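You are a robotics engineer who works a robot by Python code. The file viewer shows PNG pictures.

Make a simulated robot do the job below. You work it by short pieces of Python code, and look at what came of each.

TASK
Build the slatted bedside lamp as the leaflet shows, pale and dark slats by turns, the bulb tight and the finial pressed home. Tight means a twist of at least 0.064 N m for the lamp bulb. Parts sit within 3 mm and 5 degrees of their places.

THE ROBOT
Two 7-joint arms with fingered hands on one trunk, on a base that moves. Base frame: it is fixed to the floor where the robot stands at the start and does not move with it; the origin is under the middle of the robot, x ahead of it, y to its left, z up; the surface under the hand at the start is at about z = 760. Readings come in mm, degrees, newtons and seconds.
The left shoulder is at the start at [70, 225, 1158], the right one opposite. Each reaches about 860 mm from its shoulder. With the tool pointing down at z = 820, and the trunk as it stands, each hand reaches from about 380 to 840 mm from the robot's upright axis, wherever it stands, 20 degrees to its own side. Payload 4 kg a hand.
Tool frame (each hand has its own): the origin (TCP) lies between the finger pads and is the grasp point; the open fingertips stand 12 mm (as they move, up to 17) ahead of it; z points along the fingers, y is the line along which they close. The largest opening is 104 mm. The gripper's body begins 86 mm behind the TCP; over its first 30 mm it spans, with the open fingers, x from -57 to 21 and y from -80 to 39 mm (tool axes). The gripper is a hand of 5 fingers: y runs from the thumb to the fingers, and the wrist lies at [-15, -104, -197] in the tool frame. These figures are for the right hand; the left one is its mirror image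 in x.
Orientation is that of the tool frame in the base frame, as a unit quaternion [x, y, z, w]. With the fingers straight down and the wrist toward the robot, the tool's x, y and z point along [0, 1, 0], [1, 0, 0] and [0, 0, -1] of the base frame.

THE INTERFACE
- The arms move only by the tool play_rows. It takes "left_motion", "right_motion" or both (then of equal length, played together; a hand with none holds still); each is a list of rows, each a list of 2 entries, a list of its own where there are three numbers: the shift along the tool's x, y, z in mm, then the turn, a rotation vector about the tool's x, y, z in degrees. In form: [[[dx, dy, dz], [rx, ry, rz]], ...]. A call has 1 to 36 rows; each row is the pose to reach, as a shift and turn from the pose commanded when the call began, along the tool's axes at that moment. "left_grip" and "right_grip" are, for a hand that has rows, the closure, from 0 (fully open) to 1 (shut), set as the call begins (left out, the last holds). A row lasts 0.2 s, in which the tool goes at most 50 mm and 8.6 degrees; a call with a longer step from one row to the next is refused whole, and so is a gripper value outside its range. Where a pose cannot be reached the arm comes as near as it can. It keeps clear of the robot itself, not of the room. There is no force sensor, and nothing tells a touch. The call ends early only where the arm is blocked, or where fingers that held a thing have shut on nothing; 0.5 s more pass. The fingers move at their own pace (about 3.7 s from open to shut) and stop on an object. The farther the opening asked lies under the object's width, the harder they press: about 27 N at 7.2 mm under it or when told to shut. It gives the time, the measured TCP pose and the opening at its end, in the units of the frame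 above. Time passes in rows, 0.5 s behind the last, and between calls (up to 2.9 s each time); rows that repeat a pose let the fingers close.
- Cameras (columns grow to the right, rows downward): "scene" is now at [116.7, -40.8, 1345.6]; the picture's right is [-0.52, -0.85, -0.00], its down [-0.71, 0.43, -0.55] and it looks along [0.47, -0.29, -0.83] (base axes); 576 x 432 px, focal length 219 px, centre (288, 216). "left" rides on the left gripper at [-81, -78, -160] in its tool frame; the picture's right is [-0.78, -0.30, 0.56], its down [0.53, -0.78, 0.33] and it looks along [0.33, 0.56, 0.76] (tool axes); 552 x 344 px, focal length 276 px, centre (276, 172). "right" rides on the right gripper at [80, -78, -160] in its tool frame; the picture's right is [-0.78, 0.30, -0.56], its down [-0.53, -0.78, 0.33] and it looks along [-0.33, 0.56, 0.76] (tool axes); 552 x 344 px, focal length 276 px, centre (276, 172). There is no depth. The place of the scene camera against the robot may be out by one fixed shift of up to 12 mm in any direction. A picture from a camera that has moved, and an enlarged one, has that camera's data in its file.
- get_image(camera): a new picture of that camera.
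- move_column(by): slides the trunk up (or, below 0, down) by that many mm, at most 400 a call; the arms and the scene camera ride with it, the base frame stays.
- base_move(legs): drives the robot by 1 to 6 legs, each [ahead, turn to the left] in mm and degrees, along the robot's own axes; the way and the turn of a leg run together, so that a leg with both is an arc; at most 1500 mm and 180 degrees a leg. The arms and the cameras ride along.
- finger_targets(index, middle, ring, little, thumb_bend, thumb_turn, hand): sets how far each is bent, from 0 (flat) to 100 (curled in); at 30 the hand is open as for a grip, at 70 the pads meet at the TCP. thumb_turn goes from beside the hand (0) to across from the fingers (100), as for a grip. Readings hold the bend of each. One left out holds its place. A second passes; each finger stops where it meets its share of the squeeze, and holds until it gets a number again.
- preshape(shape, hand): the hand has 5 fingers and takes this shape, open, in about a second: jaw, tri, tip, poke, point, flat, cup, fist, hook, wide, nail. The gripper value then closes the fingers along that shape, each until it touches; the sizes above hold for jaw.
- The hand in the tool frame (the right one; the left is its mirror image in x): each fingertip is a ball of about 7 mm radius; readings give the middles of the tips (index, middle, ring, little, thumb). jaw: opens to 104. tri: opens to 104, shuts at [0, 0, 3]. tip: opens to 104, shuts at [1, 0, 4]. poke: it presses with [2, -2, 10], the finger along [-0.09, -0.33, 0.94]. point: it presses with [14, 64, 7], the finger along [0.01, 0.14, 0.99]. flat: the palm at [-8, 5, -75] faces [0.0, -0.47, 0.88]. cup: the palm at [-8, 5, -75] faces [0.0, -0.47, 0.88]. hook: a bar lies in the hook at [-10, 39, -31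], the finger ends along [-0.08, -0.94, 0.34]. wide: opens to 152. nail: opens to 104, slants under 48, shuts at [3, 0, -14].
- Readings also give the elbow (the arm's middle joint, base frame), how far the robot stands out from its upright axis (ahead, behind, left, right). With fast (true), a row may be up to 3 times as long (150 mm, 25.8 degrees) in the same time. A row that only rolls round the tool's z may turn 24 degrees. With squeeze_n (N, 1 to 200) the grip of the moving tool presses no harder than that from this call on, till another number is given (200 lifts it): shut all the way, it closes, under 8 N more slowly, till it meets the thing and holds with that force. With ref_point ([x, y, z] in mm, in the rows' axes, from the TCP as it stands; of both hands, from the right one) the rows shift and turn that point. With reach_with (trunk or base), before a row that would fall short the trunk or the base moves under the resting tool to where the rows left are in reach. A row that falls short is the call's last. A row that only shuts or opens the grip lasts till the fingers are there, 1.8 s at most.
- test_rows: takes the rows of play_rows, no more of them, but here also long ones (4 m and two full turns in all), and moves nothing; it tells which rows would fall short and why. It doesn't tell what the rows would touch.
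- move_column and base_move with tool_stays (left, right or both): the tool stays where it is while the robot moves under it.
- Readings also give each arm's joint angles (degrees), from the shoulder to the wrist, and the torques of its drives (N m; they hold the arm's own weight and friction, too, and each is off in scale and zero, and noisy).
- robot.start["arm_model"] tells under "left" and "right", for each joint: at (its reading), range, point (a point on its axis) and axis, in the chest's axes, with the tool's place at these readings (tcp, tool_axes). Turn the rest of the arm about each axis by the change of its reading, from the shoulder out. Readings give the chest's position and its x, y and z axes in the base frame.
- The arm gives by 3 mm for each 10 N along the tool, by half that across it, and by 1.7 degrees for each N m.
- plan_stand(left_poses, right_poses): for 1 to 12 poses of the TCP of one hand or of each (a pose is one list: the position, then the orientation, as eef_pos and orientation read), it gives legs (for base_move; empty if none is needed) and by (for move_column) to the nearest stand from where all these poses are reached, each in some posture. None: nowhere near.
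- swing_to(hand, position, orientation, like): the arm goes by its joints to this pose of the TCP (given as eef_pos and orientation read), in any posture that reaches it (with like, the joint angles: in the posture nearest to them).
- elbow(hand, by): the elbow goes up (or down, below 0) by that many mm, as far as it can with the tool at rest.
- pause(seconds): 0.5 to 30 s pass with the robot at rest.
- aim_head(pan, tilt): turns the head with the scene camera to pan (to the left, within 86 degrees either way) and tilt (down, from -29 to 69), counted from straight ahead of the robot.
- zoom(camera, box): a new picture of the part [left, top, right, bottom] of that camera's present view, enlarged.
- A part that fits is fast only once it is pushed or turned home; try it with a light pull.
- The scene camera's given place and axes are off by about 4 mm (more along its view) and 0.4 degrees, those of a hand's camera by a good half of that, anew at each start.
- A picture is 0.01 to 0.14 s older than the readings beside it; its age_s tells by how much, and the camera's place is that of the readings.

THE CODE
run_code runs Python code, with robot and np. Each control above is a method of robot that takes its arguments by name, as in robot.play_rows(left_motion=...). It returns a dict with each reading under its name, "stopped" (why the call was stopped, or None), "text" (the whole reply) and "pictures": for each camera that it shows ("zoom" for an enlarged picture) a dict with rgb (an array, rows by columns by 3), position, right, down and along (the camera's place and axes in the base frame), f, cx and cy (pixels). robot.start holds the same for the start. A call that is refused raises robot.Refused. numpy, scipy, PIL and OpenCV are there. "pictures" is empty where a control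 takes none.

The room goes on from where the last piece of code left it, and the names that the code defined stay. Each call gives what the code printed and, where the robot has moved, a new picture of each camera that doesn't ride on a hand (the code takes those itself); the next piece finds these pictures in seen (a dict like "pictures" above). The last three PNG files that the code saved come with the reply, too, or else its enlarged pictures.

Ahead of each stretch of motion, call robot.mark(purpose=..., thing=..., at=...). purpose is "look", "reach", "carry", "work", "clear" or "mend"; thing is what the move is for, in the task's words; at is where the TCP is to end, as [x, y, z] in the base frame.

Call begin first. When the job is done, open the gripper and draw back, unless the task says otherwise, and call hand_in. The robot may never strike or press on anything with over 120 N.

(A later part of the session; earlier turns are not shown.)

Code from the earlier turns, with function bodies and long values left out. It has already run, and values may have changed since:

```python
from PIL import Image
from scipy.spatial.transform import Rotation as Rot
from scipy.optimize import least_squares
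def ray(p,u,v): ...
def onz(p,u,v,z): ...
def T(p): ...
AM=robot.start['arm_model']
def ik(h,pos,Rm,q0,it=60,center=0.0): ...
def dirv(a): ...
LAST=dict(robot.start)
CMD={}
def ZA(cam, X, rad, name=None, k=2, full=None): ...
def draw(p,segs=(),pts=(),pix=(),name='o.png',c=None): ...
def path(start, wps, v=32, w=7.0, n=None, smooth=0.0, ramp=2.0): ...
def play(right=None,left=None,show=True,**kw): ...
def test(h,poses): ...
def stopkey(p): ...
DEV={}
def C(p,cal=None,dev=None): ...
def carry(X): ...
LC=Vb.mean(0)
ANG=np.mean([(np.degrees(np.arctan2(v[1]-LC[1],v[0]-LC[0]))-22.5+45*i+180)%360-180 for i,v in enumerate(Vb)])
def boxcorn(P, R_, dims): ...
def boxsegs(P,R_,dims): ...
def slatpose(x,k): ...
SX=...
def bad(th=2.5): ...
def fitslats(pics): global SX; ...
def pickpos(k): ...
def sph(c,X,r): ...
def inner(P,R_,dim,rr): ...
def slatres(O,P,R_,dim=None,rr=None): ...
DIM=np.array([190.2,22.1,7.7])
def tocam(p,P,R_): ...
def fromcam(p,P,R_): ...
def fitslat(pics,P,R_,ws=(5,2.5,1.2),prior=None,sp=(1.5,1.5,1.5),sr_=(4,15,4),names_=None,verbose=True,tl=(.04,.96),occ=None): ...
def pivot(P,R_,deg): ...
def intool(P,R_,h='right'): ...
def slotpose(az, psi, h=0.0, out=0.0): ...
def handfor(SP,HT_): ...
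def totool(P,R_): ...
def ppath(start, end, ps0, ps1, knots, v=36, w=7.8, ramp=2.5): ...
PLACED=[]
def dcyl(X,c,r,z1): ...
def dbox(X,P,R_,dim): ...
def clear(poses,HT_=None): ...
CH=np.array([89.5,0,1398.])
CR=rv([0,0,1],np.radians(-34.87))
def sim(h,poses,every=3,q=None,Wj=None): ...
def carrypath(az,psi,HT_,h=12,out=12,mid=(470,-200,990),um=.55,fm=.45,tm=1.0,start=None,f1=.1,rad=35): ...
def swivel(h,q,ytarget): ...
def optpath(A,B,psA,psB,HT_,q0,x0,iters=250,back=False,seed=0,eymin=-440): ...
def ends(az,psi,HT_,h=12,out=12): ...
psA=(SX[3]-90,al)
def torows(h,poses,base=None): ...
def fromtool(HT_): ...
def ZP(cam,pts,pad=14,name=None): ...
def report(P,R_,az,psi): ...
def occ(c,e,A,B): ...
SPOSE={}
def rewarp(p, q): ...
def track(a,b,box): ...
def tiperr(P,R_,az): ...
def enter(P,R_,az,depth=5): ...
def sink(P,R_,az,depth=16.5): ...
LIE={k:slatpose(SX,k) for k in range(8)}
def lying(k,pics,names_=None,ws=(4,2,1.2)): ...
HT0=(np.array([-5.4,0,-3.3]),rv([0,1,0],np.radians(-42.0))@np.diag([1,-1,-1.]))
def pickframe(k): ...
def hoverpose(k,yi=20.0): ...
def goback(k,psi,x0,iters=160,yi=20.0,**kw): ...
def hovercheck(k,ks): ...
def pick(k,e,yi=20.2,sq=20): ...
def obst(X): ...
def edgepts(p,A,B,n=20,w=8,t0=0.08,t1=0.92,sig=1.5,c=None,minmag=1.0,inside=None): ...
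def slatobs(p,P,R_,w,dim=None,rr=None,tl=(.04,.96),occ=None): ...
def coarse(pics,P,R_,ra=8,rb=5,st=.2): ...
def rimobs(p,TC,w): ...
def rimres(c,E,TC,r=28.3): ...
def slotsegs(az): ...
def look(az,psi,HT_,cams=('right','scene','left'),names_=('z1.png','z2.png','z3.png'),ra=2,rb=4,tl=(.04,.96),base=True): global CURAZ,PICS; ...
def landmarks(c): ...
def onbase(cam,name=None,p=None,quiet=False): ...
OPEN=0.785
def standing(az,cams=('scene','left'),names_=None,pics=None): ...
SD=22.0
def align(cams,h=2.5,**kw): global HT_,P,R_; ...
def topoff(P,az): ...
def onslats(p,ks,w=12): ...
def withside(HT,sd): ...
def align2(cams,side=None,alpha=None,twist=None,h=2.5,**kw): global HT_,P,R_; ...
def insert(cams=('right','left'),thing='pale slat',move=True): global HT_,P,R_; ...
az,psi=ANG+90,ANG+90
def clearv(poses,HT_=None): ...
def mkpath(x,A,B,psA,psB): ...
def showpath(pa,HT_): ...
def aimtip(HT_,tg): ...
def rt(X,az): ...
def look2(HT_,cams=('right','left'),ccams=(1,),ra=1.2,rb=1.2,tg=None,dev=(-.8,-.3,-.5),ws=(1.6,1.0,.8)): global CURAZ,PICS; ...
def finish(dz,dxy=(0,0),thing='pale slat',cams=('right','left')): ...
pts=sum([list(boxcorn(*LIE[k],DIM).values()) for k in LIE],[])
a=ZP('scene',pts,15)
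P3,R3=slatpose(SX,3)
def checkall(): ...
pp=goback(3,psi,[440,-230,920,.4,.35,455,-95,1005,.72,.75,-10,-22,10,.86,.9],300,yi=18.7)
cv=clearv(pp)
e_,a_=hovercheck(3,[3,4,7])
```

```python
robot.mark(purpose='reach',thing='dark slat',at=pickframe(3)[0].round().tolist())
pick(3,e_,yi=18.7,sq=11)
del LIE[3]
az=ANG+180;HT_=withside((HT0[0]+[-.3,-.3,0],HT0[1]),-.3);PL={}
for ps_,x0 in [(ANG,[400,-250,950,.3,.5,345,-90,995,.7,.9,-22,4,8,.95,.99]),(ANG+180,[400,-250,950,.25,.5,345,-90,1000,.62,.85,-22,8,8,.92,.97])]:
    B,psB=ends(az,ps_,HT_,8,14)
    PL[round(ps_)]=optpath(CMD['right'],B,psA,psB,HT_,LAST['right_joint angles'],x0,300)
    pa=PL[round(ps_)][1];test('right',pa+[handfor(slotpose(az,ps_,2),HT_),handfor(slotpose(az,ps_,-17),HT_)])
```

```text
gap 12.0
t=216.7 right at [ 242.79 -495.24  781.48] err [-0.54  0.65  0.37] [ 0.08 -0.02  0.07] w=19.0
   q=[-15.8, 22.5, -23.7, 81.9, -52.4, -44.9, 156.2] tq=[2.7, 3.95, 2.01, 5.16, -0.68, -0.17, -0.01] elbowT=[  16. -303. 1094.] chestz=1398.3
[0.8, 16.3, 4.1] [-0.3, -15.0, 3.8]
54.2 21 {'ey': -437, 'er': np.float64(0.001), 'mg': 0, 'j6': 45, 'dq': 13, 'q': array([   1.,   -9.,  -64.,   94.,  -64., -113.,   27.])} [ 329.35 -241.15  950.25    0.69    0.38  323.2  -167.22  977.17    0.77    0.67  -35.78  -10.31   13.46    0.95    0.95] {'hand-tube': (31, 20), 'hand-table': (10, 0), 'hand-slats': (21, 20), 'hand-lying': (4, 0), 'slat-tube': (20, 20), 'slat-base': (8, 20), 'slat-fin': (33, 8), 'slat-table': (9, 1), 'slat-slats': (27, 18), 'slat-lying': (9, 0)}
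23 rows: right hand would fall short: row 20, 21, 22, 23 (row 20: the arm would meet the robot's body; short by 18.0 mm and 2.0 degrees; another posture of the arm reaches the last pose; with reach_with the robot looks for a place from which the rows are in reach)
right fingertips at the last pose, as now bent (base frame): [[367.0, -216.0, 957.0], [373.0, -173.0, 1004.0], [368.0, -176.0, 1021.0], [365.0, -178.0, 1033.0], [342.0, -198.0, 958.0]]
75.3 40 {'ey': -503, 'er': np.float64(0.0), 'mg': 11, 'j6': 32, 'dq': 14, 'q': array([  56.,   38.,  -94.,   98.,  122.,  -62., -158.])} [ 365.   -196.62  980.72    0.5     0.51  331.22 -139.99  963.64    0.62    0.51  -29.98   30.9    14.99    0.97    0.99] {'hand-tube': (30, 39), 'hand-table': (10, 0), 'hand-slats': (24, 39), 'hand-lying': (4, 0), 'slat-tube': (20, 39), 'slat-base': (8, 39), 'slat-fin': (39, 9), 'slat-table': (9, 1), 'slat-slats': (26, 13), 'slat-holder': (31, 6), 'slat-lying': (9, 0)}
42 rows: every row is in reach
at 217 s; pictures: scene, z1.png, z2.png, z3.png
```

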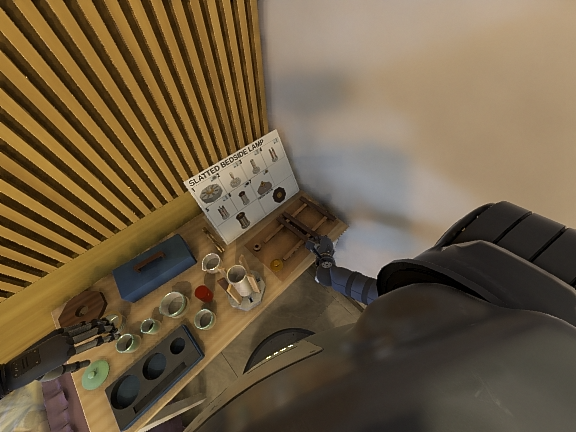

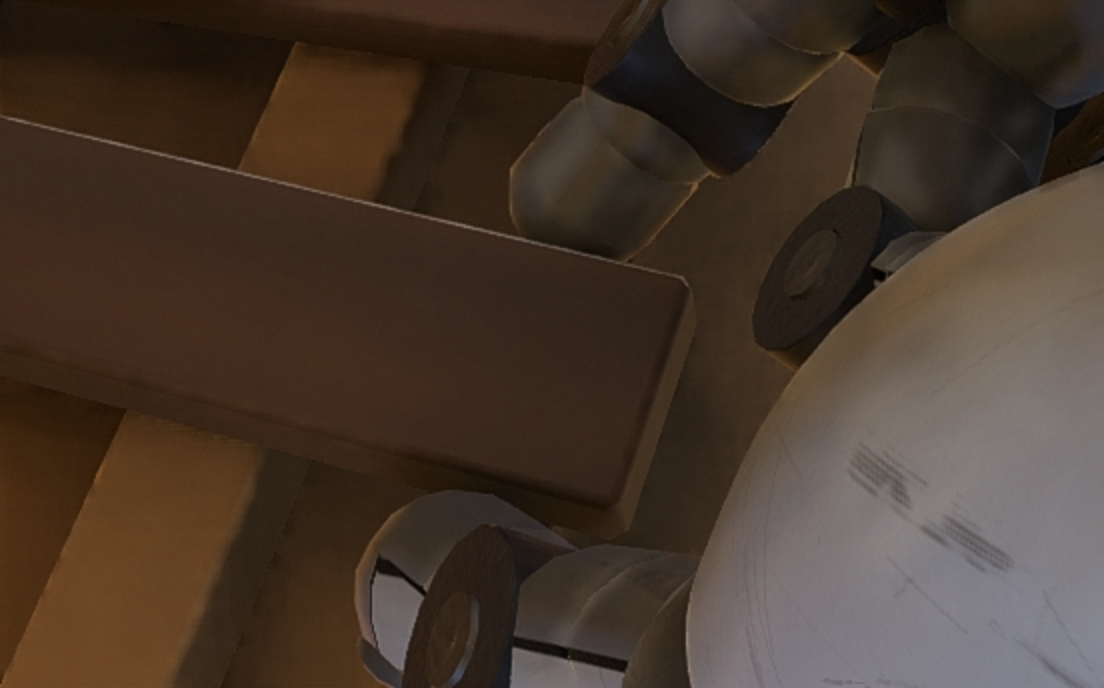

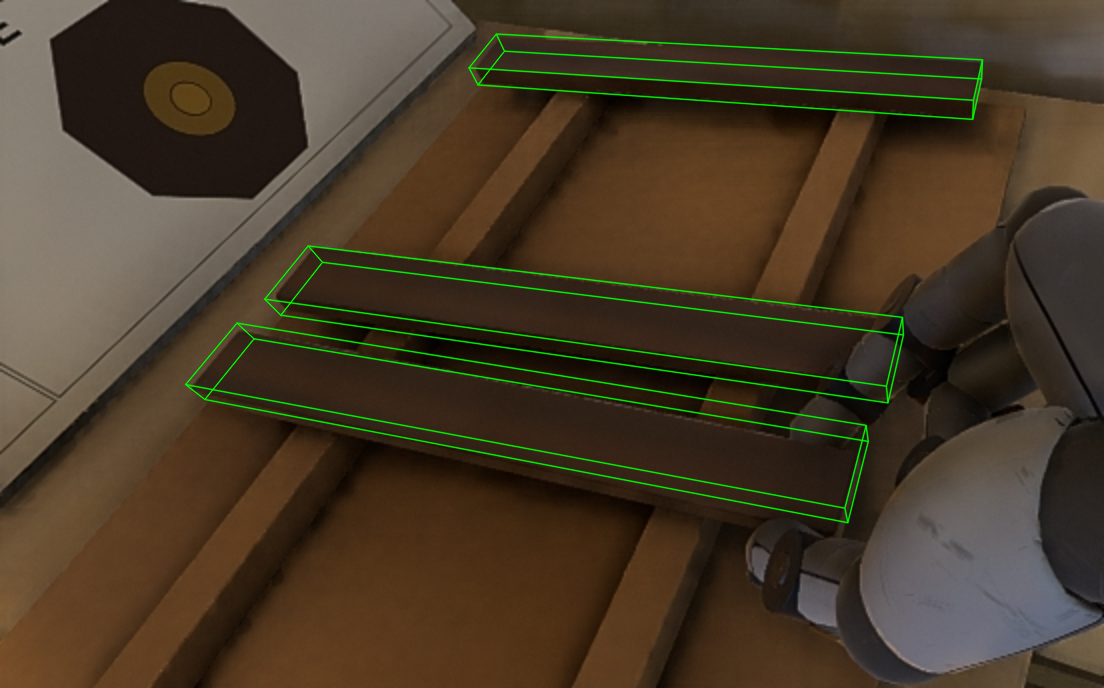

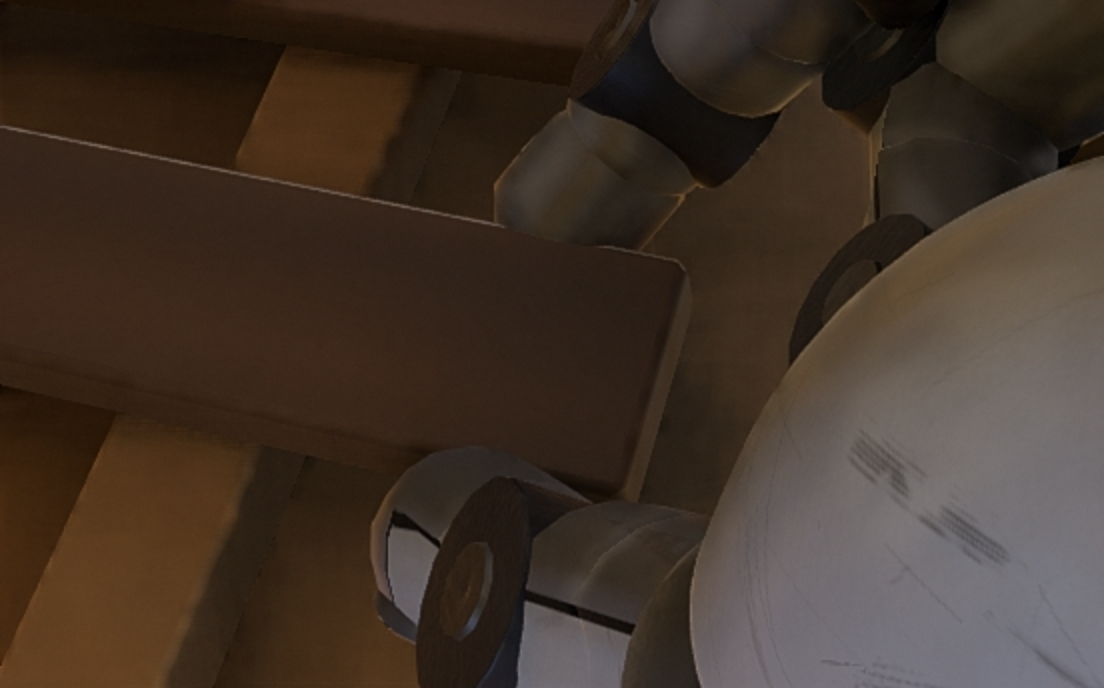

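```python
def optpath(A,B,psA,psB,HT_,q0,x0,iters=250,back=False,seed=0,eymin=-440,j6=28,w=7.8):
    rs=np.random.RandomState(seed);sg=np.array([25,25,20,.07,.08]*2+[8,8,6,.03,.03])
    def build(x):
        kn=mkpath(x,A,B,psA,psB)
        return ppath(B,A,psB,psA,[(1-k[0],)+k[1:] for k in kn[::-1]],v=40,w=max(w,8.1)) if back else ppath(A,B,psA,psB,kn,w=w)
    def cost(x):
        pp=build(x);s=sim('right',pp,0,q0);cv=clearv(pp,HT_);P_=np.array([p for p,_ in pp])
        dA=np.linalg.norm(P_-A[0],axis=1);dB=np.linalg.norm(P_-B[0],axis=1)+np.array([np.degrees(Rot.from_matrix(r@B[1].T).magnitude()) for _,r in pp])
        c=len(pp)*.5+np.linalg.norm(np.diff(P_,axis=0),axis=1).sum()*.03+max(0,eymin-s['ey'])*.4+max(0,10-s['mg'])*1.5+max(0,j6-s['j6'])*.7+s['er']*500+max(0,s['dq']-(16 if j6 else 11))
        for n,d in cv.items():
            need=np.minimum(25,np.minimum(max(d[-1 if back else 0]-1,0)+dA*.2,max(d[0 if back else -1]-1,0)+dB*.15));c+=np.maximum(0,need-d).sum()*1.0
        c+=100*(max(0,x[3]-x[8])+max(0,x[8]-x[13])+max(0,x[13]-1)+max(0,x[4]-x[9])+max(0,x[9]-x[14])+max(0,x[14]-1)+max(0,-x[3])+max(0,-x[4]))
        return c,pp,s,cv
    x=np.array(x0,float);b=cost(x)
    for i in range(iters):
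        y=x+sg*rs.randn(15)*(rs.rand(15)<.35)*(1.2 if i<iters/2 else .6);c=cost(y)
        if c[0]<b[0]: x,b=y,c
    print(round(b[0],1),len(b[1]),b[2],np.round(x,2),{n:(round(float(d.min())),int(d.argmin())) for n,d in b[3].items() if d.min()<40})
    return x,b[1]
psi=ANG+180;HT_=(HT_[0]-HT_[1][:,0]*1.5,HT_[1])
B,psB=ends(az,psi,HT_,8,14)
xa,pa=optpath(CMD['right'],B,psA,psB,HT_,LAST['right_joint angles'],[380,-200,975,.27,.7,345,-20,1000,.62,.98,-22,14,8,.92,1.0],300,j6=0,w=8.2)
sim('right',pa,2)
r=robot.test_rows(right_motion=torows('right',pa[::-1][::2][::-1]));print(r['text'],r.keys())
```

```text
60.7 39 {'ey': -438, 'er': np.float64(0.0), 'mg': 6, 'j6': 5, 'dq': 12, 'q': array([  87.,   24., -140.,   97.,  -10.,   43.,  -12.])} [ 330.7  -183.56  978.04    0.23    0.61  284.96  -10.24  937.09    0.52    0.85   -9.47   60.65   18.25    0.79    0.97] {'hand-tube': (29, 38), 'hand-table': (10, 0), 'hand-slats': (23, 38), 'hand-lying': (4, 0), 'slat-tube': (20, 38), 'slat-base': (8, 38), 'slat-fin': (28, 8), 'slat-table': (9, 1), 'slat-slats': (27, 35), 'slat-lying': (9, 0)}
0 [-16.  23. -24.  83. -51. -45. 155.] 0.0 el [  14. -304. 1098.] wr [ 268. -266.  925.]
2 [-20.  28. -22.  98. -41. -52. 144.] 0.0 el [  -7. -326. 1114.] wr [ 269. -267.  983.]
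4 [-21.  35. -26. 114. -26. -65. 122.] 0.0 el [ -11. -364. 1135.] wr [ 268. -253. 1057.]
6 [-17.  39. -31. 124. -18. -78. 106.] 0.0 el [   4. -382. 1141.] wr [ 272. -227. 1109.]
8 [-11.  38. -38. 131. -17. -91.  91.] 0.0 el [  28. -381. 1133.] wr [ 274. -191. 1146.]
10 [  -6.   35.  -48.  134.  -20. -103.   77.] 0.0 el [  55. -368. 1118.] wr [ 268. -147. 1168.]
12 [  -1.   31.  -60.  135.  -27. -109.   65.] 0.0 el [  76. -352. 1106.] wr [ 249. -103. 1173.]
14 [   1.   28.  -72.  132.  -34. -108.   57.] 0.0 el [  87. -337. 1098.] wr [ 220.  -63. 1163.]
16 [   3.   25.  -83.  128.  -39. -106.   49.] 0.0 el [  97. -321. 1091.] wr [ 189.  -30. 1147.]
18 [   5.   23.  -91.  124.  -42. -100.   42.] 0.0 el [ 109. -311. 1087.] wr [ 162.   -8. 1130.]
20 [  8.  23. -98. 122. -42. -93.  36.] 0.0 el [ 124. -314. 1089.] wr [ 144.   -6. 1115.]
22 [  14.   26. -104.  123.  -40.  -84.   29.] 0.0 el [ 146. -337. 1100.] wr [ 142.  -26. 1107.]
24 [  22.   30. -107.  127.  -36.  -74.   21.] 0.0 el [ 178. -366. 1122.] wr [ 160.  -55. 1115.]
26 [  33.   34. -110.  131.  -27.  -62.   12.] 0.0 el [ 217. -394. 1156.] wr [ 195.  -86. 1132.]
28 [  47.   37. -113.  132.  -17.  -45.    5.] 0.0 el [ 255. -421. 1205.] wr [ 238. -117. 1147.]
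30 [  61.   39. -120.  129.   -8.  -26.   -2.] 0.0 el [ 287. -437. 1258.] wr [ 284. -146. 1150.]
32 [  74.   37. -129.  122.   -3.   -5.   -7.] 0.0 el [ 321. -434. 1313.] wr [ 335. -173. 1145.]
34 [  84.   32. -136.  113.   -4.   17.   -8.] 0.0 el [ 350. -416. 1351.] wr [ 392. -194. 1138.]
36 [  87.   26. -139.  102.   -8.   36.  -11.] 0.0 el [ 371. -392. 1365.] wr [ 446. -204. 1129.]
38 [  87.   24. -140.   97.  -10.   43.  -12.] 0.0 el [ 379. -381. 1366.] wr [ 466. -205. 1126.]
every row is in reach
right fingertips at the last pose, as now bent (base frame): [[330.0, -187.0, 980.0], [325.0, -230.0, 1027.0], [330.0, -227.0, 1044.0], [332.0, -225.0, 1056.0], [356.0, -205.0, 981.0]] dict_keys(['stopped', 'text', 'every row is in reach', 'right fingertips at the last pose, as now bent (base frame)', 'pictures'])
at 217 s; pictures: scene
```

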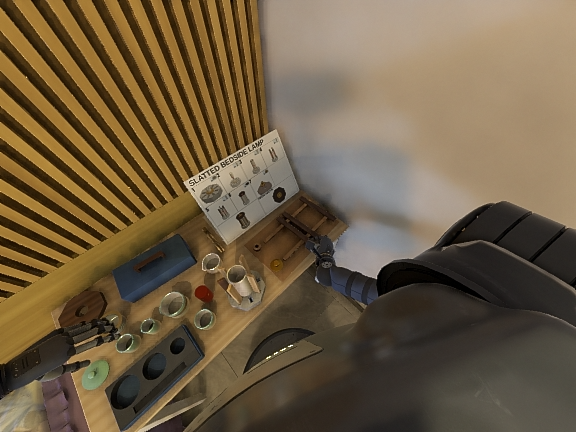

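```python
def sim(h,poses,every=3,q=None,Wj=None):
    q=np.array(LAST[h+'_joint angles'] if q is None else q,float);rg=np.array(AM[h]['range']);ey=[];Q=[];er=0;wr=[]
    for i,(p,R_) in enumerate(poses):
        q,e,mg,P_=ik(h,CR.T@(p-CH),CR.T@R_,q);ey.append(T(CR@P_[3]+CH));Q.append(q);er=max(er,e);wr.append(np.hypot(*P_[5][:2]))
        if every and (i%every==0 or i==len(poses)-1): print(i,np.round(q),round(e,3),'el',np.round(ey[-1]),'wr',np.round(T(CR@P_[5]+CH)))
    Q=np.array(Q);ey=np.array(ey)
    return dict(ey=round(ey[:,1].min()),er=round(er,3),mg=round(np.minimum(Q-rg[:,0],rg[:,1]-Q).min()),j6=round(np.abs(Q[:,5]).min()),dq=round(np.abs(np.diff(Q,axis=0)).max()),q=np.round(q),wr=round(min(wr)))
def optpath(A,B,psA,psB,HT_,q0,x0,iters=250,back=False,seed=0,eymin=-440,j6=28,w=7.8,wr=150):
    rs=np.random.RandomState(seed);sg=np.array([25,25,20,.07,.08]*2+[8,8,6,.03,.03])
    def build(x):
        kn=mkpath(x,A,B,psA,psB)
        return ppath(B,A,psB,psA,[(1-k[0],)+k[1:] for k in kn[::-1]],v=40,w=max(w,8.1)) if back else ppath(A,B,psA,psB,kn,w=w)
    def cost(x):
        pp=build(x);s=sim('right',pp,0,q0);cv=clearv(pp,HT_);P_=np.array([p for p,_ in pp])
        dA=np.linalg.norm(P_-A[0],axis=1);dB=np.linalg.norm(P_-B[0],axis=1)+np.array([np.degrees(Rot.from_matrix(r@B[1].T).magnitude()) for _,r in pp])
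        c=len(pp)*.5+np.linalg.norm(np.diff(P_,axis=0),axis=1).sum()*.03+max(0,eymin-s['ey'])*.4+max(0,10-s['mg'])*1.5+max(0,j6-s['j6'])*.7+s['er']*500+max(0,s['dq']-(16 if j6 else 11))+max(0,wr-s['wr'])*.3
        for n,d in cv.items():
            need=np.minimum(25,np.minimum(max(d[-1 if back else 0]-1,0)+np.maximum(0,dA-(0 if back else 25))*.2,max(d[0 if back else -1]-1,0)+dB*.15));c+=np.maximum(0,need-d).sum()*1.0
        c+=100*(max(0,x[3]-x[8])+max(0,x[8]-x[13])+max(0,x[13]-1)+max(0,x[4]-x[9])+max(0,x[9]-x[14]-.1)+max(0,x[14]-1.08)+max(0,-x[3])+max(0,-x[4]))
        return c,pp,s,cv
    x=np.array(x0,float);b=cost(x)
    for i in range(iters):
        y=x+sg*rs.randn(15)*(rs.rand(15)<.35)*(1.2 if i<iters/2 else .6);c=cost(y)
        if c[0]<b[0]: x,b=y,c
    print(round(b[0],1),len(b[1]),b[2],np.round(x,2),{n:(round(float(d.min())),int(d.argmin())) for n,d in b[3].items() if d.min()<40})
    return x,b[1]
import time;t0=time.time();PL=[]
for sd,x0 in enumerate([[360,-180,980,.25,.65,335,-10,985,.55,.95,-15,35,10,.85,1.0],[400,-200,990,.25,.55,350,-40,1020,.6,.85,-22,20,14,.9,.95]]):
    PL.append(optpath(CMD['right'],B,psA,psB,HT_,LAST['right_joint angles'],x0,300,j6=0,w=8.2,eymin=-452,seed=sd))
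print(time.time()-t0)
```

```text
44.7 39 {'ey': -450, 'er': np.float64(0.001), 'mg': 8, 'j6': 4, 'dq': 12, 'q': array([  86.,   25., -138.,   97.,  -13.,   44.,   -9.]), 'wr': 166} [ 355.03 -213.92  993.45    0.25    0.64  375.97  -26.22  993.52    0.54    0.86  -13.25   53.05   10.23    0.87    1.04] {'hand-tube': (29, 38), 'hand-table': (10, 0), 'hand-slats': (23, 38), 'hand-lying': (4, 0), 'slat-tube': (20, 38), 'slat-base': (8, 38), 'slat-fin': (32, 9), 'slat-table': (9, 1), 'slat-slats': (26, 36), 'slat-lying': (9, 0)}
43.3 39 {'ey': -454, 'er': np.float64(0.0), 'mg': 8, 'j6': 2, 'dq': 11, 'q': array([  86.,   24., -139.,   97.,  -12.,   43.,  -11.]), 'wr': 152} [ 360.23 -208.14  986.65    0.24    0.57  336.39  -93.78  967.05    0.55    0.97   -8.51   36.81   15.52    0.79    0.99] {'hand-tube': (29, 38), 'hand-table': (10, 0), 'hand-slats': (23, 38), 'hand-lying': (4, 0), 'slat-tube': (20, 38), 'slat-base': (8, 38), 'slat-table': (8, 1), 'slat-slats': (25, 13), 'slat-lying': (9, 0)}
63.72698092460632
at 217 s; pictures: none, as the robot has not moved
```

```python
rs=np.random.RandomState(1)
for xa,pa in PL:
    print([ (lambda s:(s['ey'],s['dq'],int(s['q'][4])))(sim('right',pa,0,np.array(LAST['right_joint angles'])+rs.randn(7)*4)) for _ in range(8)])
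xa,pa=PL[0];sim('right',pa,3);showpath(pa,HT_);test('right',pa)
```

```text
[(-449, 12, -18), (-451, 12, -12), (-451, 12, -12), (-450, 12, -13), (-450, 12, -14), (-451, 12, -12), (-450, 12, -13), (-450, 12, -15)]
[(-454, 11, -12), (-455, 11, -9), (-454, 11, -12), (-454, 11, -11), (-454, 11, -13), (-454, 11, -13), (-454, 11, -11), (-453, 11, -15)]
0 [-16.  23. -24.  83. -51. -45. 155.] 0.0 el [  14. -304. 1098.] wr [ 268. -266.  925.]
3 [-20.  33. -24. 107. -31. -58. 131.] 0.0 el [ -10. -351. 1127.] wr [ 271. -266. 1026.]
6 [-15.  41. -30. 123. -14. -76. 105.] 0.0 el [  13. -396. 1148.] wr [ 283. -247. 1113.]
9 [ -5.  41. -40. 132. -10. -94.  83.] 0.0 el [  55. -402. 1142.] wr [ 292. -202. 1166.]
12 [   4.   37.  -54.  136.  -16. -106.   64.] 0.0 el [  94. -388. 1127.] wr [ 278. -145. 1188.]
15 [   9.   32.  -71.  135.  -25. -106.   49.] 0.0 el [ 123. -365. 1112.] wr [ 250.  -90. 1181.]
18 [  16.   24.  -82.  130.  -27. -101.   35.] 0.0 el [ 164. -333. 1102.] wr [ 240.  -40. 1174.]
21 [ 22.  24. -91. 129. -24. -90.  24.] 0.0 el [ 195. -336. 1111.] wr [ 234.  -33. 1166.]
24 [ 30.  32. -99. 131. -22. -72.  14.] 0.0 el [ 211. -381. 1143.] wr [ 227.  -71. 1155.]
27 [  40.   39. -106.  132.  -19.  -49.    4.] 0.0 el [ 227. -424. 1189.] wr [ 239. -117. 1144.]
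30 [  54.   43. -116.  128.  -13.  -22.   -5.] 0.0 el [ 255. -449. 1243.] wr [ 277. -160. 1133.]
33 [  73.   38. -129.  119.   -9.    5.  -10.] 0.0 el [ 315. -437. 1305.] wr [ 341. -184. 1127.]
36 [  84.   28. -137.  103.  -12.   35.   -9.] 0.0 el [ 364. -399. 1353.] wr [ 438. -202. 1125.]
38 [  86.   25. -138.   97.  -13.   44.   -9.] 0.001 el [ 374. -387. 1360.] wr [ 466. -205. 1126.]
[[ 418 -361  788  599 -349  787  236  158]
 [ 418 -361  809  599 -348  807  235  160]
 [ 417 -359  842  598 -341  835  231  167]
 [ 412 -347  871  589 -313  846  209  170]
 [ 406 -334  893  576 -285  849  184  170]
 [ 400 -321  912  560 -257  850  156  168]
 [ 395 -307  928  541 -232  850  126  165]
 [ 389 -294  943  519 -209  849   99  161]
 [ 383 -280  957  497 -188  848   78  158]
 [ 377 -266  969  473 -170  847   67  151]
 [ 371 -251  979  448 -155  846   68  143]
 [ 364 -236  988  425 -141  844   53  136]
 [ 358 -221  993  402 -129  842   46  129]
 [ 352 -203  993  381 -116  837   41  113]
 [ 350 -182  993  365  -99  832   36   91]
 [ 351 -157  993  355  -80  829   37   66]
 [ 355 -131  993  349  -60  826   40   46]
 [ 360 -105  994  346  -41  824   34   33]
 [ 366  -81  994  345  -25  822   30   29]
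 [ 371  -60  994  345  -12  820   41   40]
 [ 375  -43  994  346   -3  818   41   37]
 [ 376  -31  994  346    0  817   35   33]
 [ 376  -25  994  345   -2  816   36   35]
 [ 374  -22  994  346   -5  814   38   38]
 [ 372  -19  994  347   -8  813   41   42]
 [ 370  -16  993  350  -11  813   44   46]
 [ 368  -13  993  354  -12  812   47   50]
 [ 367  -11  993  358  -12  812   48   51]
 [ 365  -10  993  361  -10  811   47   49]
 [ 363   -8  993  365   -8  811   46   48]
 [ 362   -7  993  367   -5  811   43   47]
 [ 361   -6  993  369   -1  811   41   46]
 [ 360   -5  993  369    2  811   41   45]
 [ 360   -6  993  369    3  811   42   43]
 [ 364  -11  992  371   -1  810   38   39]
 [ 372  -21  989  377  -13  807   30   32]
 [ 383  -36  986  385  -30  804   26   27]
 [ 390  -46  984  391  -43  802   27   24]
 [ 393  -49  983  394  -48  801   27   23]]
39 rows: every row is in reach
at 217 s; pictures: scene
```

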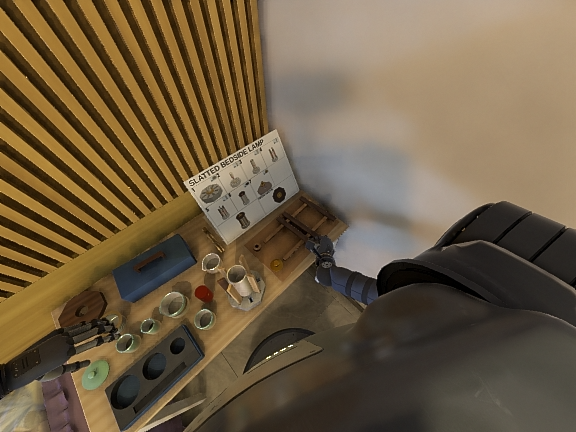

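```python
def mid(A,B,t): return A[0]+(B[0]-A[0])*t,A[1]@Rot.from_rotvec(Rot.from_matrix(A[1].T@B[1]).as_rotvec()*t).as_matrix()
robot.mark(purpose='carry',thing='dark slat',at=handfor(slotpose(az,psi,-15),HT_)[0].round().tolist())
play(right=pa[:35]+[mid(pa[34],pa[35],.6)])
onbase('left',quiet=True); P,R_=look(az,psi,HT_,cams=('right','scene','left'),ra=4,rb=5)
print(LAST['right_fingertips'][0],LAST['right_fingertips'][4])
draw(PICS[1],boxsegs(P,R_,DIM)+slotsegs(az),name='z2.png');draw(PICS[2],boxsegs(P,R_,DIM)+slotsegs(az),name='z3.png');
```

```text
t=224.3 right at [ 331.15 -160.49  989.78] err [-1.87 -0.63 -0.41] [0.26 0.28 0.27] w=19.1
   q=[79.9, 32.9, -133.6, 111.1, -11.5, 21.8, -7.8] tq=[12.54, 0.07, 4.51, 2.96, 0.33, 0.55, 0.1] elbowT=[ 343. -420. 1334.] chestz=1398.8
right dev [-0.26  0.75  0.57 -0.03 -0.03 -0.08] res [-0.5 -0.   1.8]
coarse [ 0.  -1.  -1.4] 10.39
slat: change [-0.9  -0.59  1.04  1.54  0.13  0.36] tip [ 335.9  -153.15  809.02] sd [0.06 0.09 0.08] rot sd [0.73 0.08 0.07]
    [('r', 0, 35, -0.21), ('r', 0, 33, -0.1), ('r', 1, 9, -0.15), ('s', 0, 22, 0.02), ('s', 1, 7, 0.11), ('l', 0, 30, -0.14), ('l', 0, 34, -0.29), ('l', 1, 9, -0.02), ('r', 0, 9, -0.19), ('r', 0, 16, -0.03), ('r', 1, 9, -0.09), ('s', 0, 22, -0.03), ('s', 1, 7, 0.13), ('l', 0, 8, -0.0), ('l', 0, 12, -0.16), ('l', 1, 9, 0.14)]
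tip (radial,tang,up) [ 46.2  -31.67  16.39] rot (twist,pivot,side) [18.23  2.04 -0.77]
end in tool [-6.92  0.16 -5.59] alpha 41.12 side 0.74 width axis [0.027, -1.0, -0.012] pinch in slat [11.03  0.24 -2.43]
[0.8, 16.3, 4.1] [0.8, -15.1, 2.4]
at 224 s; pictures: scene, z1.png, z2.png, z3.png
```

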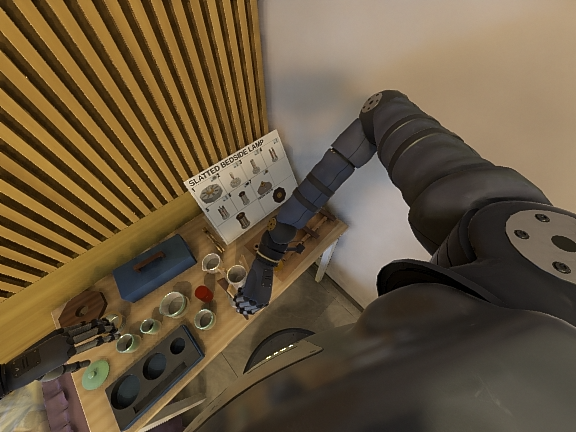

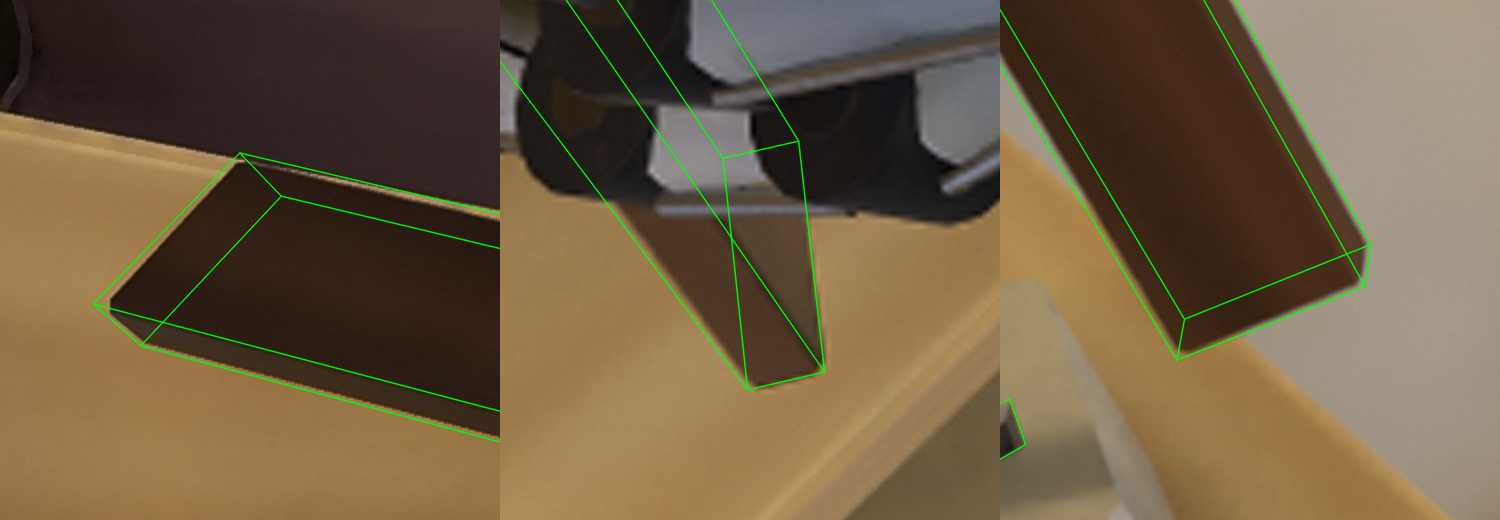

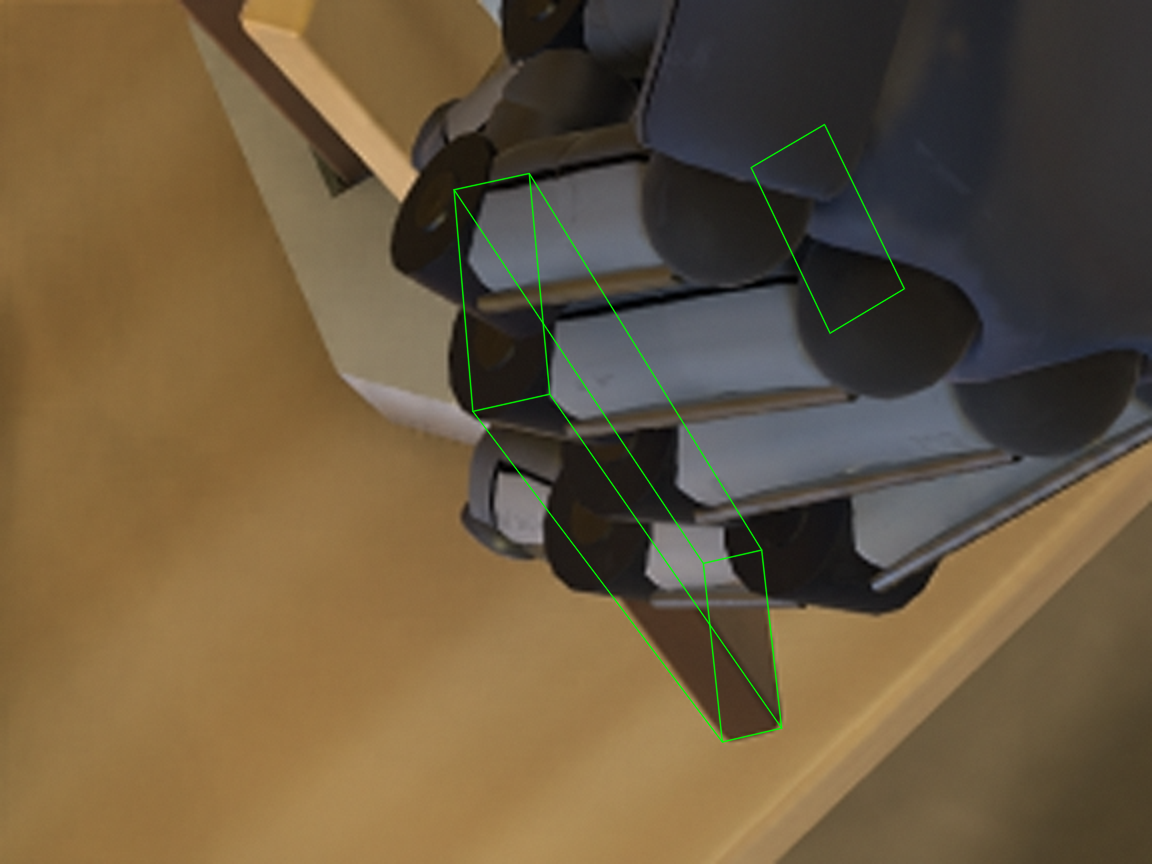

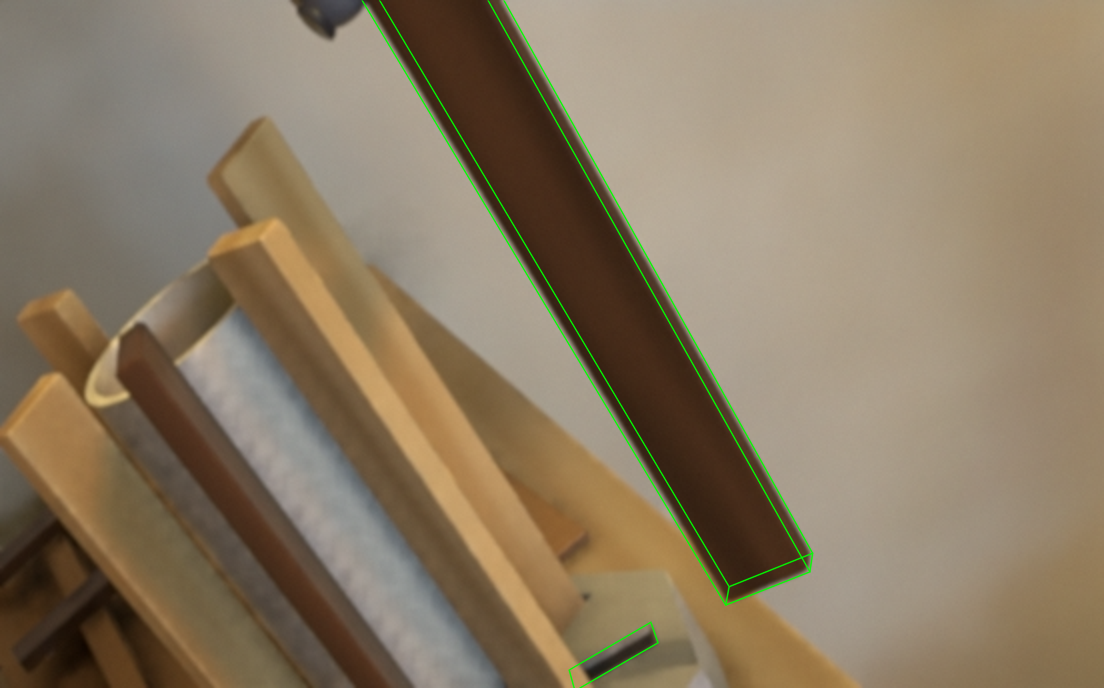

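```python
HT_=withside(totool(P,R_),-.4)
pp=path(CMD['right'],[handfor(slotpose(az,psi,8,16),HT_)+(18,),handfor(slotpose(az,psi,3,0.5),HT_)+(7,)],v=18,w=6,smooth=True,ramp=1.5)
print(len(pp),{n:round(float(d.min()),1) for n,d in clearv(pp,HT_).items() if d.min()<25})
play(right=pp);print(LAST['right_fingertips'][0],LAST['right_fingertips'][4])
P,R_=look2(HT_,ra=1.8,rb=2.2,dev=(0,.5,-.5));Image.fromarray(PICS[3]['rgb']).save('z3.png')
```

```text
7 {'hand-tube': 21.1, 'hand-slats': 14.7, 'slat-tube': 6.5, 'slat-base': 3.0, 'slat-slats': 19.1}
t=226.2 right at [ 353.42 -204.91  978.64] err [-1.33  1.01  1.69] [0.2  0.07 0.25] w=19.4
   q=[78.9, 28.7, -127.5, 93.2, -25.8, 49.7, -2.1] tq=[13.7, 0.7, 5.14, 1.46, 0.69, 0.67, 0.01] elbowT=[ 359. -399. 1327.] chestz=1398.0
[0.8, 16.3, 4.1] [-0.6, -15.0, 2.2]
coarse [0.  1.8 0.7] 3.34
slat: change [-0.26 -0.84 -0.85 -0.24  0.45  0.45] tip [ 361.59 -200.6   796.08] sd [0.16 0.25 0.09] rot sd [1.66 0.14 0.1 ]
    [('r', 1, 9, 0.07), ('l', 0, 35, -0.13), ('l', 1, 9, -0.04), ('l', 1, 6, -0.18), ('l', 0, 8, 0.06), ('l', 1, 6, 0.17)]
tip (radial,tang,up) [-2.28 -7.96  3.46] rot (twist,pivot,side) [-0.23  2.25  1.15]
end in tool [-7.46  1.24 -5.38] alpha 43.34 side -0.86 width axis [0.004, -1.0, -0.027] pinch in slat [11.39  1.04 -1.5 ]
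at 226 s; pictures: scene, z1.png, z2.png, z3.png
```

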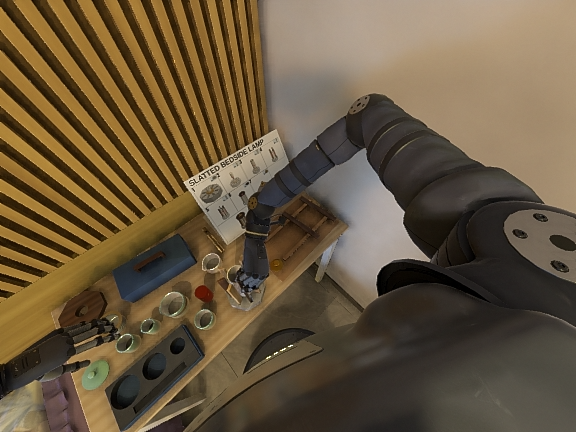

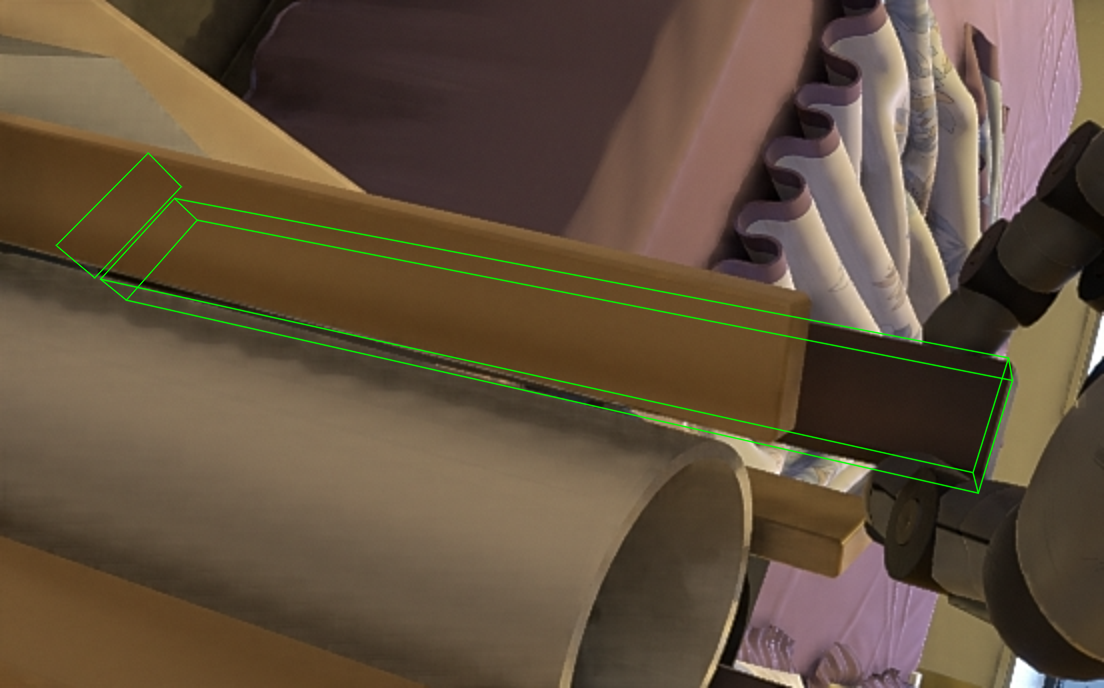

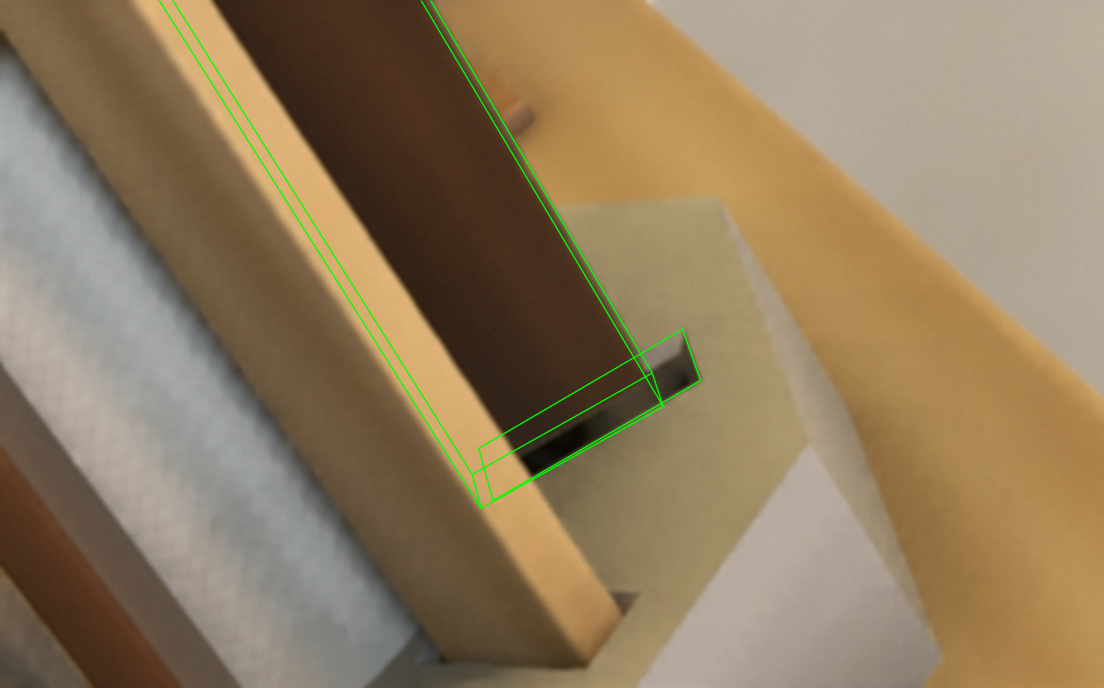

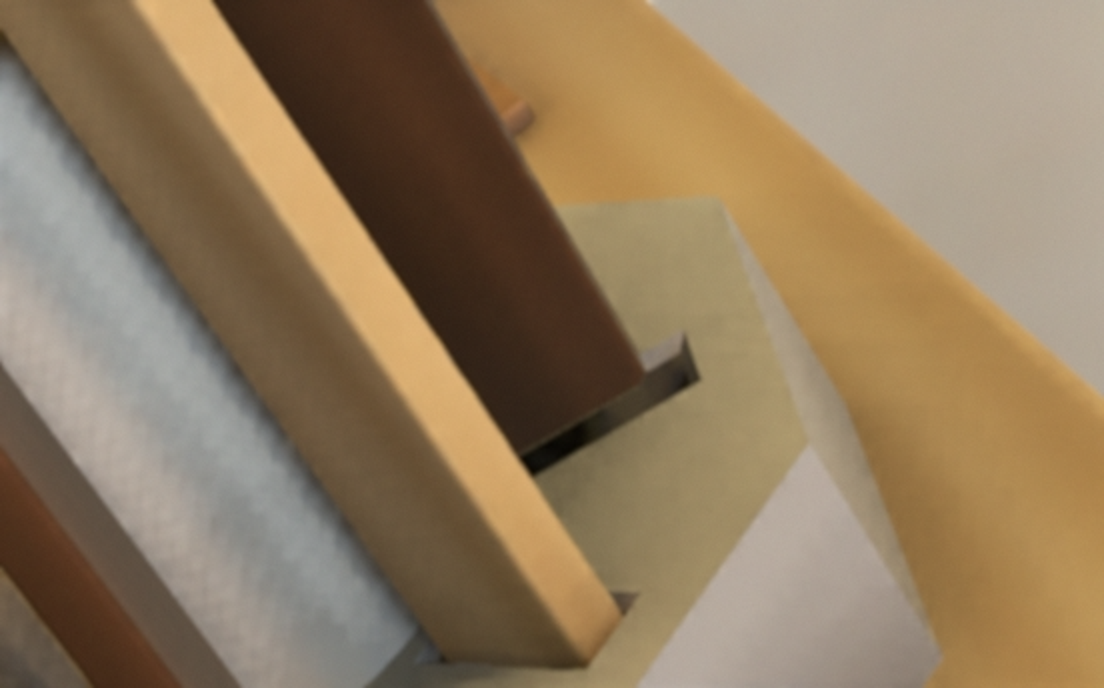

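```python
for h in (2.5,3.5,4.5): print(rt(onz(C(PICS[3]),647,376,LC[2]+h),az)-[11,-3.85,0])
tg=onz(C(PICS[3]),647,376,LC[2]+3.5)-dirv(az)*11+dirv(az+90)*3.85
P,R_=look2(HT_,tg=tg,ra=0,dev=(0,.5,-.5),ws=(1,.8))
```

```text
[-2.99  0.72  2.5 ]
[-2.8  -0.87  3.5 ]
[-2.6  -2.47  4.5 ]
slat: change [-0.26 -1.05 -1.11 -1.2   0.26  0.49] tip [ 359.41 -205.36  795.94] sd [0.24 0.31 0.08] rot sd [1.72 0.14 0.14]
    [('r', 1, 9, 0.07), ('l', 0, 35, 0.02), ('l', 1, 9, -0.05), ('l', 1, 6, 0.0)]
tip (radial,tang,up) [-3.26 -2.83  3.31] rot (twist,pivot,side) [-1.2   0.53  1.53]
end in tool [-7.8   1.5  -4.95] alpha 41.62 side -1.2 width axis [-0.012, -1.0, -0.018] pinch in slat [11.32  1.26 -1.28]
at 226 s; pictures: z1.png, z2.png
```

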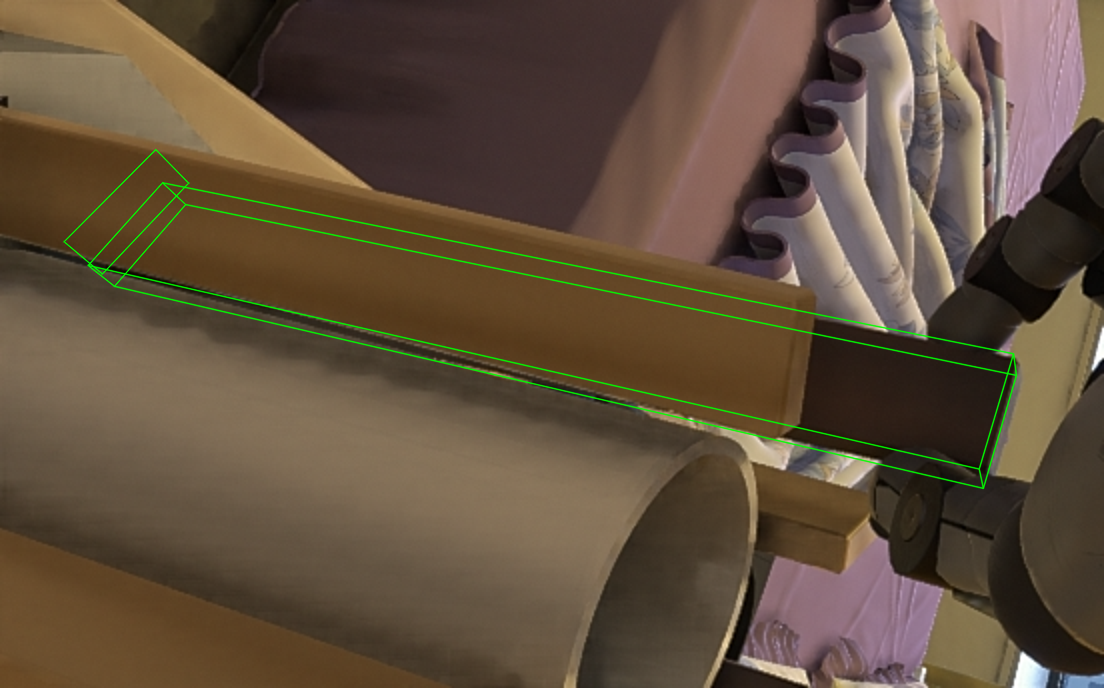

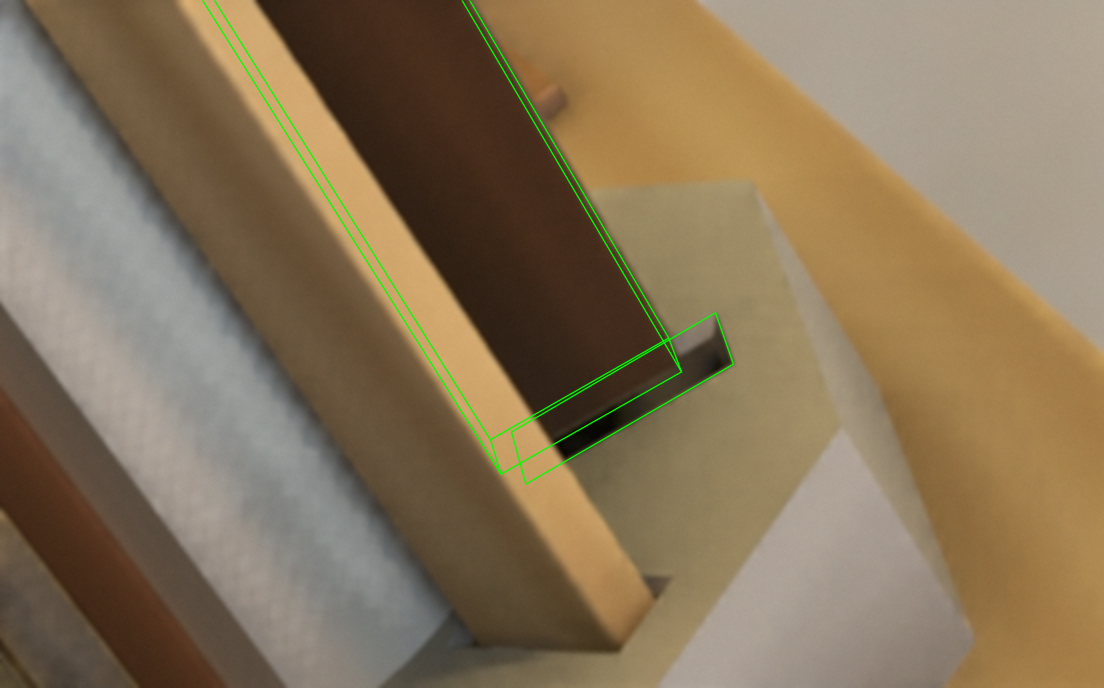

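```python
def lampobs(p,w,tl=(.02,.84)):
    out=[];sv_=list(PLACED)
    try:
        for a0 in sv_:
            PLACED[:]=[b for b in sv_ if b!=a0];S_=slotpose(a0,a0,-SD)
            out+=[(o,S_) for o in slatobs(p,*S_,w,tl=tl,occ=occ)]
    finally: PLACED[:]=sv_
    return out
def onlamp(cam,name=None,p=None,quiet=False,ws=(2.6,1.0),x0=None):
    p=p or ZP(cam,[LC+dirv(a)*56+[0,0,h] for a in range(0,360,45) for h in (0,175)],8);k=stopkey(p);x=np.zeros(6) if x0 is None else np.array(x0,float);DEV[k]=x
    for w in ws:
        O=lampobs(p,w)
        def res(d):
            c=C(p,dev={k:x+d});r=[]
            for o,S_ in O:
                q=o['Q'][[0,len(o['Q'])//2-1,len(o['Q'])//2,-1]];m=o['Q'].mean(0);dd=np.linalg.svd(o['Q']-m)[2][0];q=m+np.outer((q-m)@dd,dd)
                e=slatres([dict(o,c=c,D=np.array([ray(c,*u)[1] for u in q]))],*S_)[0];r+=[e[:2].mean(),e[2:].mean()]
            r=np.array(r)/.2;f=1.5*w
            return np.concatenate([np.sign(r)*f*np.sqrt(np.log1p((r/f)**2)),(x+d)[:3]/1.0,(x+d)[3:]/0.1])
        so=least_squares(res,np.zeros(6),jac='3-point');x=x+so.x;DEV[k]=x
    if not quiet: print(cam,'dev',x,'res',[(o['ax'],round(float(v),1)) for (o,_),v in zip(O,so.fun[:2*len(O)].reshape(-1,2).mean(1))])
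    if name: draw(p,sum([boxsegs(*slotpose(a0,a0,-SD),DIM) for a0 in PLACED],[]),pix=[q for o,_ in O for q in o['Q']],name=name)
    return p
p=onlamp('right','z3.png');dv=DEV[stopkey(p)].copy()
c=C(p);print('TCP by camera - cmd',c['position']-CMD['right'][1]@[81.3,-78.3,-161.0]-CMD['right'][0])
pt=ZP('right',[P+R_[:,0]*15],30);DEV[stopkey(pt)]=dv
P2,R2=fitslat([pt],P,R_,ws=(1.5,1,.7),sp=(1.5,1.5,.7),sr_=(1,.5,.5),occ=occ,tl=(.06,.2),names_=['z1.png']);report(P2,R2,az,psi)
```

```text
right dev [-1.14 -0.2  -2.02  0.07 -0.02 -0.04] res [(0, -0.8), (0, 0.3), (1, 0.1), (1, -0.2), (0, 0.3), (0, 0.6), (1, 0.4), (1, -1.3)]
TCP by camera - cmd [ 0.14 -0.96  0.08]
slat: change [ 1.02 -0.44 -0.06  0.15  0.04  0.05] tip [ 359.32 -205.05  794.92] sd [1.25 1.65 0.17] rot sd [0.93 0.49 0.44]
    [('r', 0, 26, -0.03), ('r', 0, 21, -0.03), ('r', 1, 8, -0.01)]
tip (radial,tang,up) [-3.01 -3.03  2.29] rot (twist,pivot,side) [-1.05  0.57  1.58]
end in tool [-7.07  1.93 -4.22] alpha 41.66 side -1.25 width axis [-0.011, -1.0, -0.021] pinch in slat [10.3   1.7  -1.22]
at 226 s; pictures: z3.png, z1.png
```

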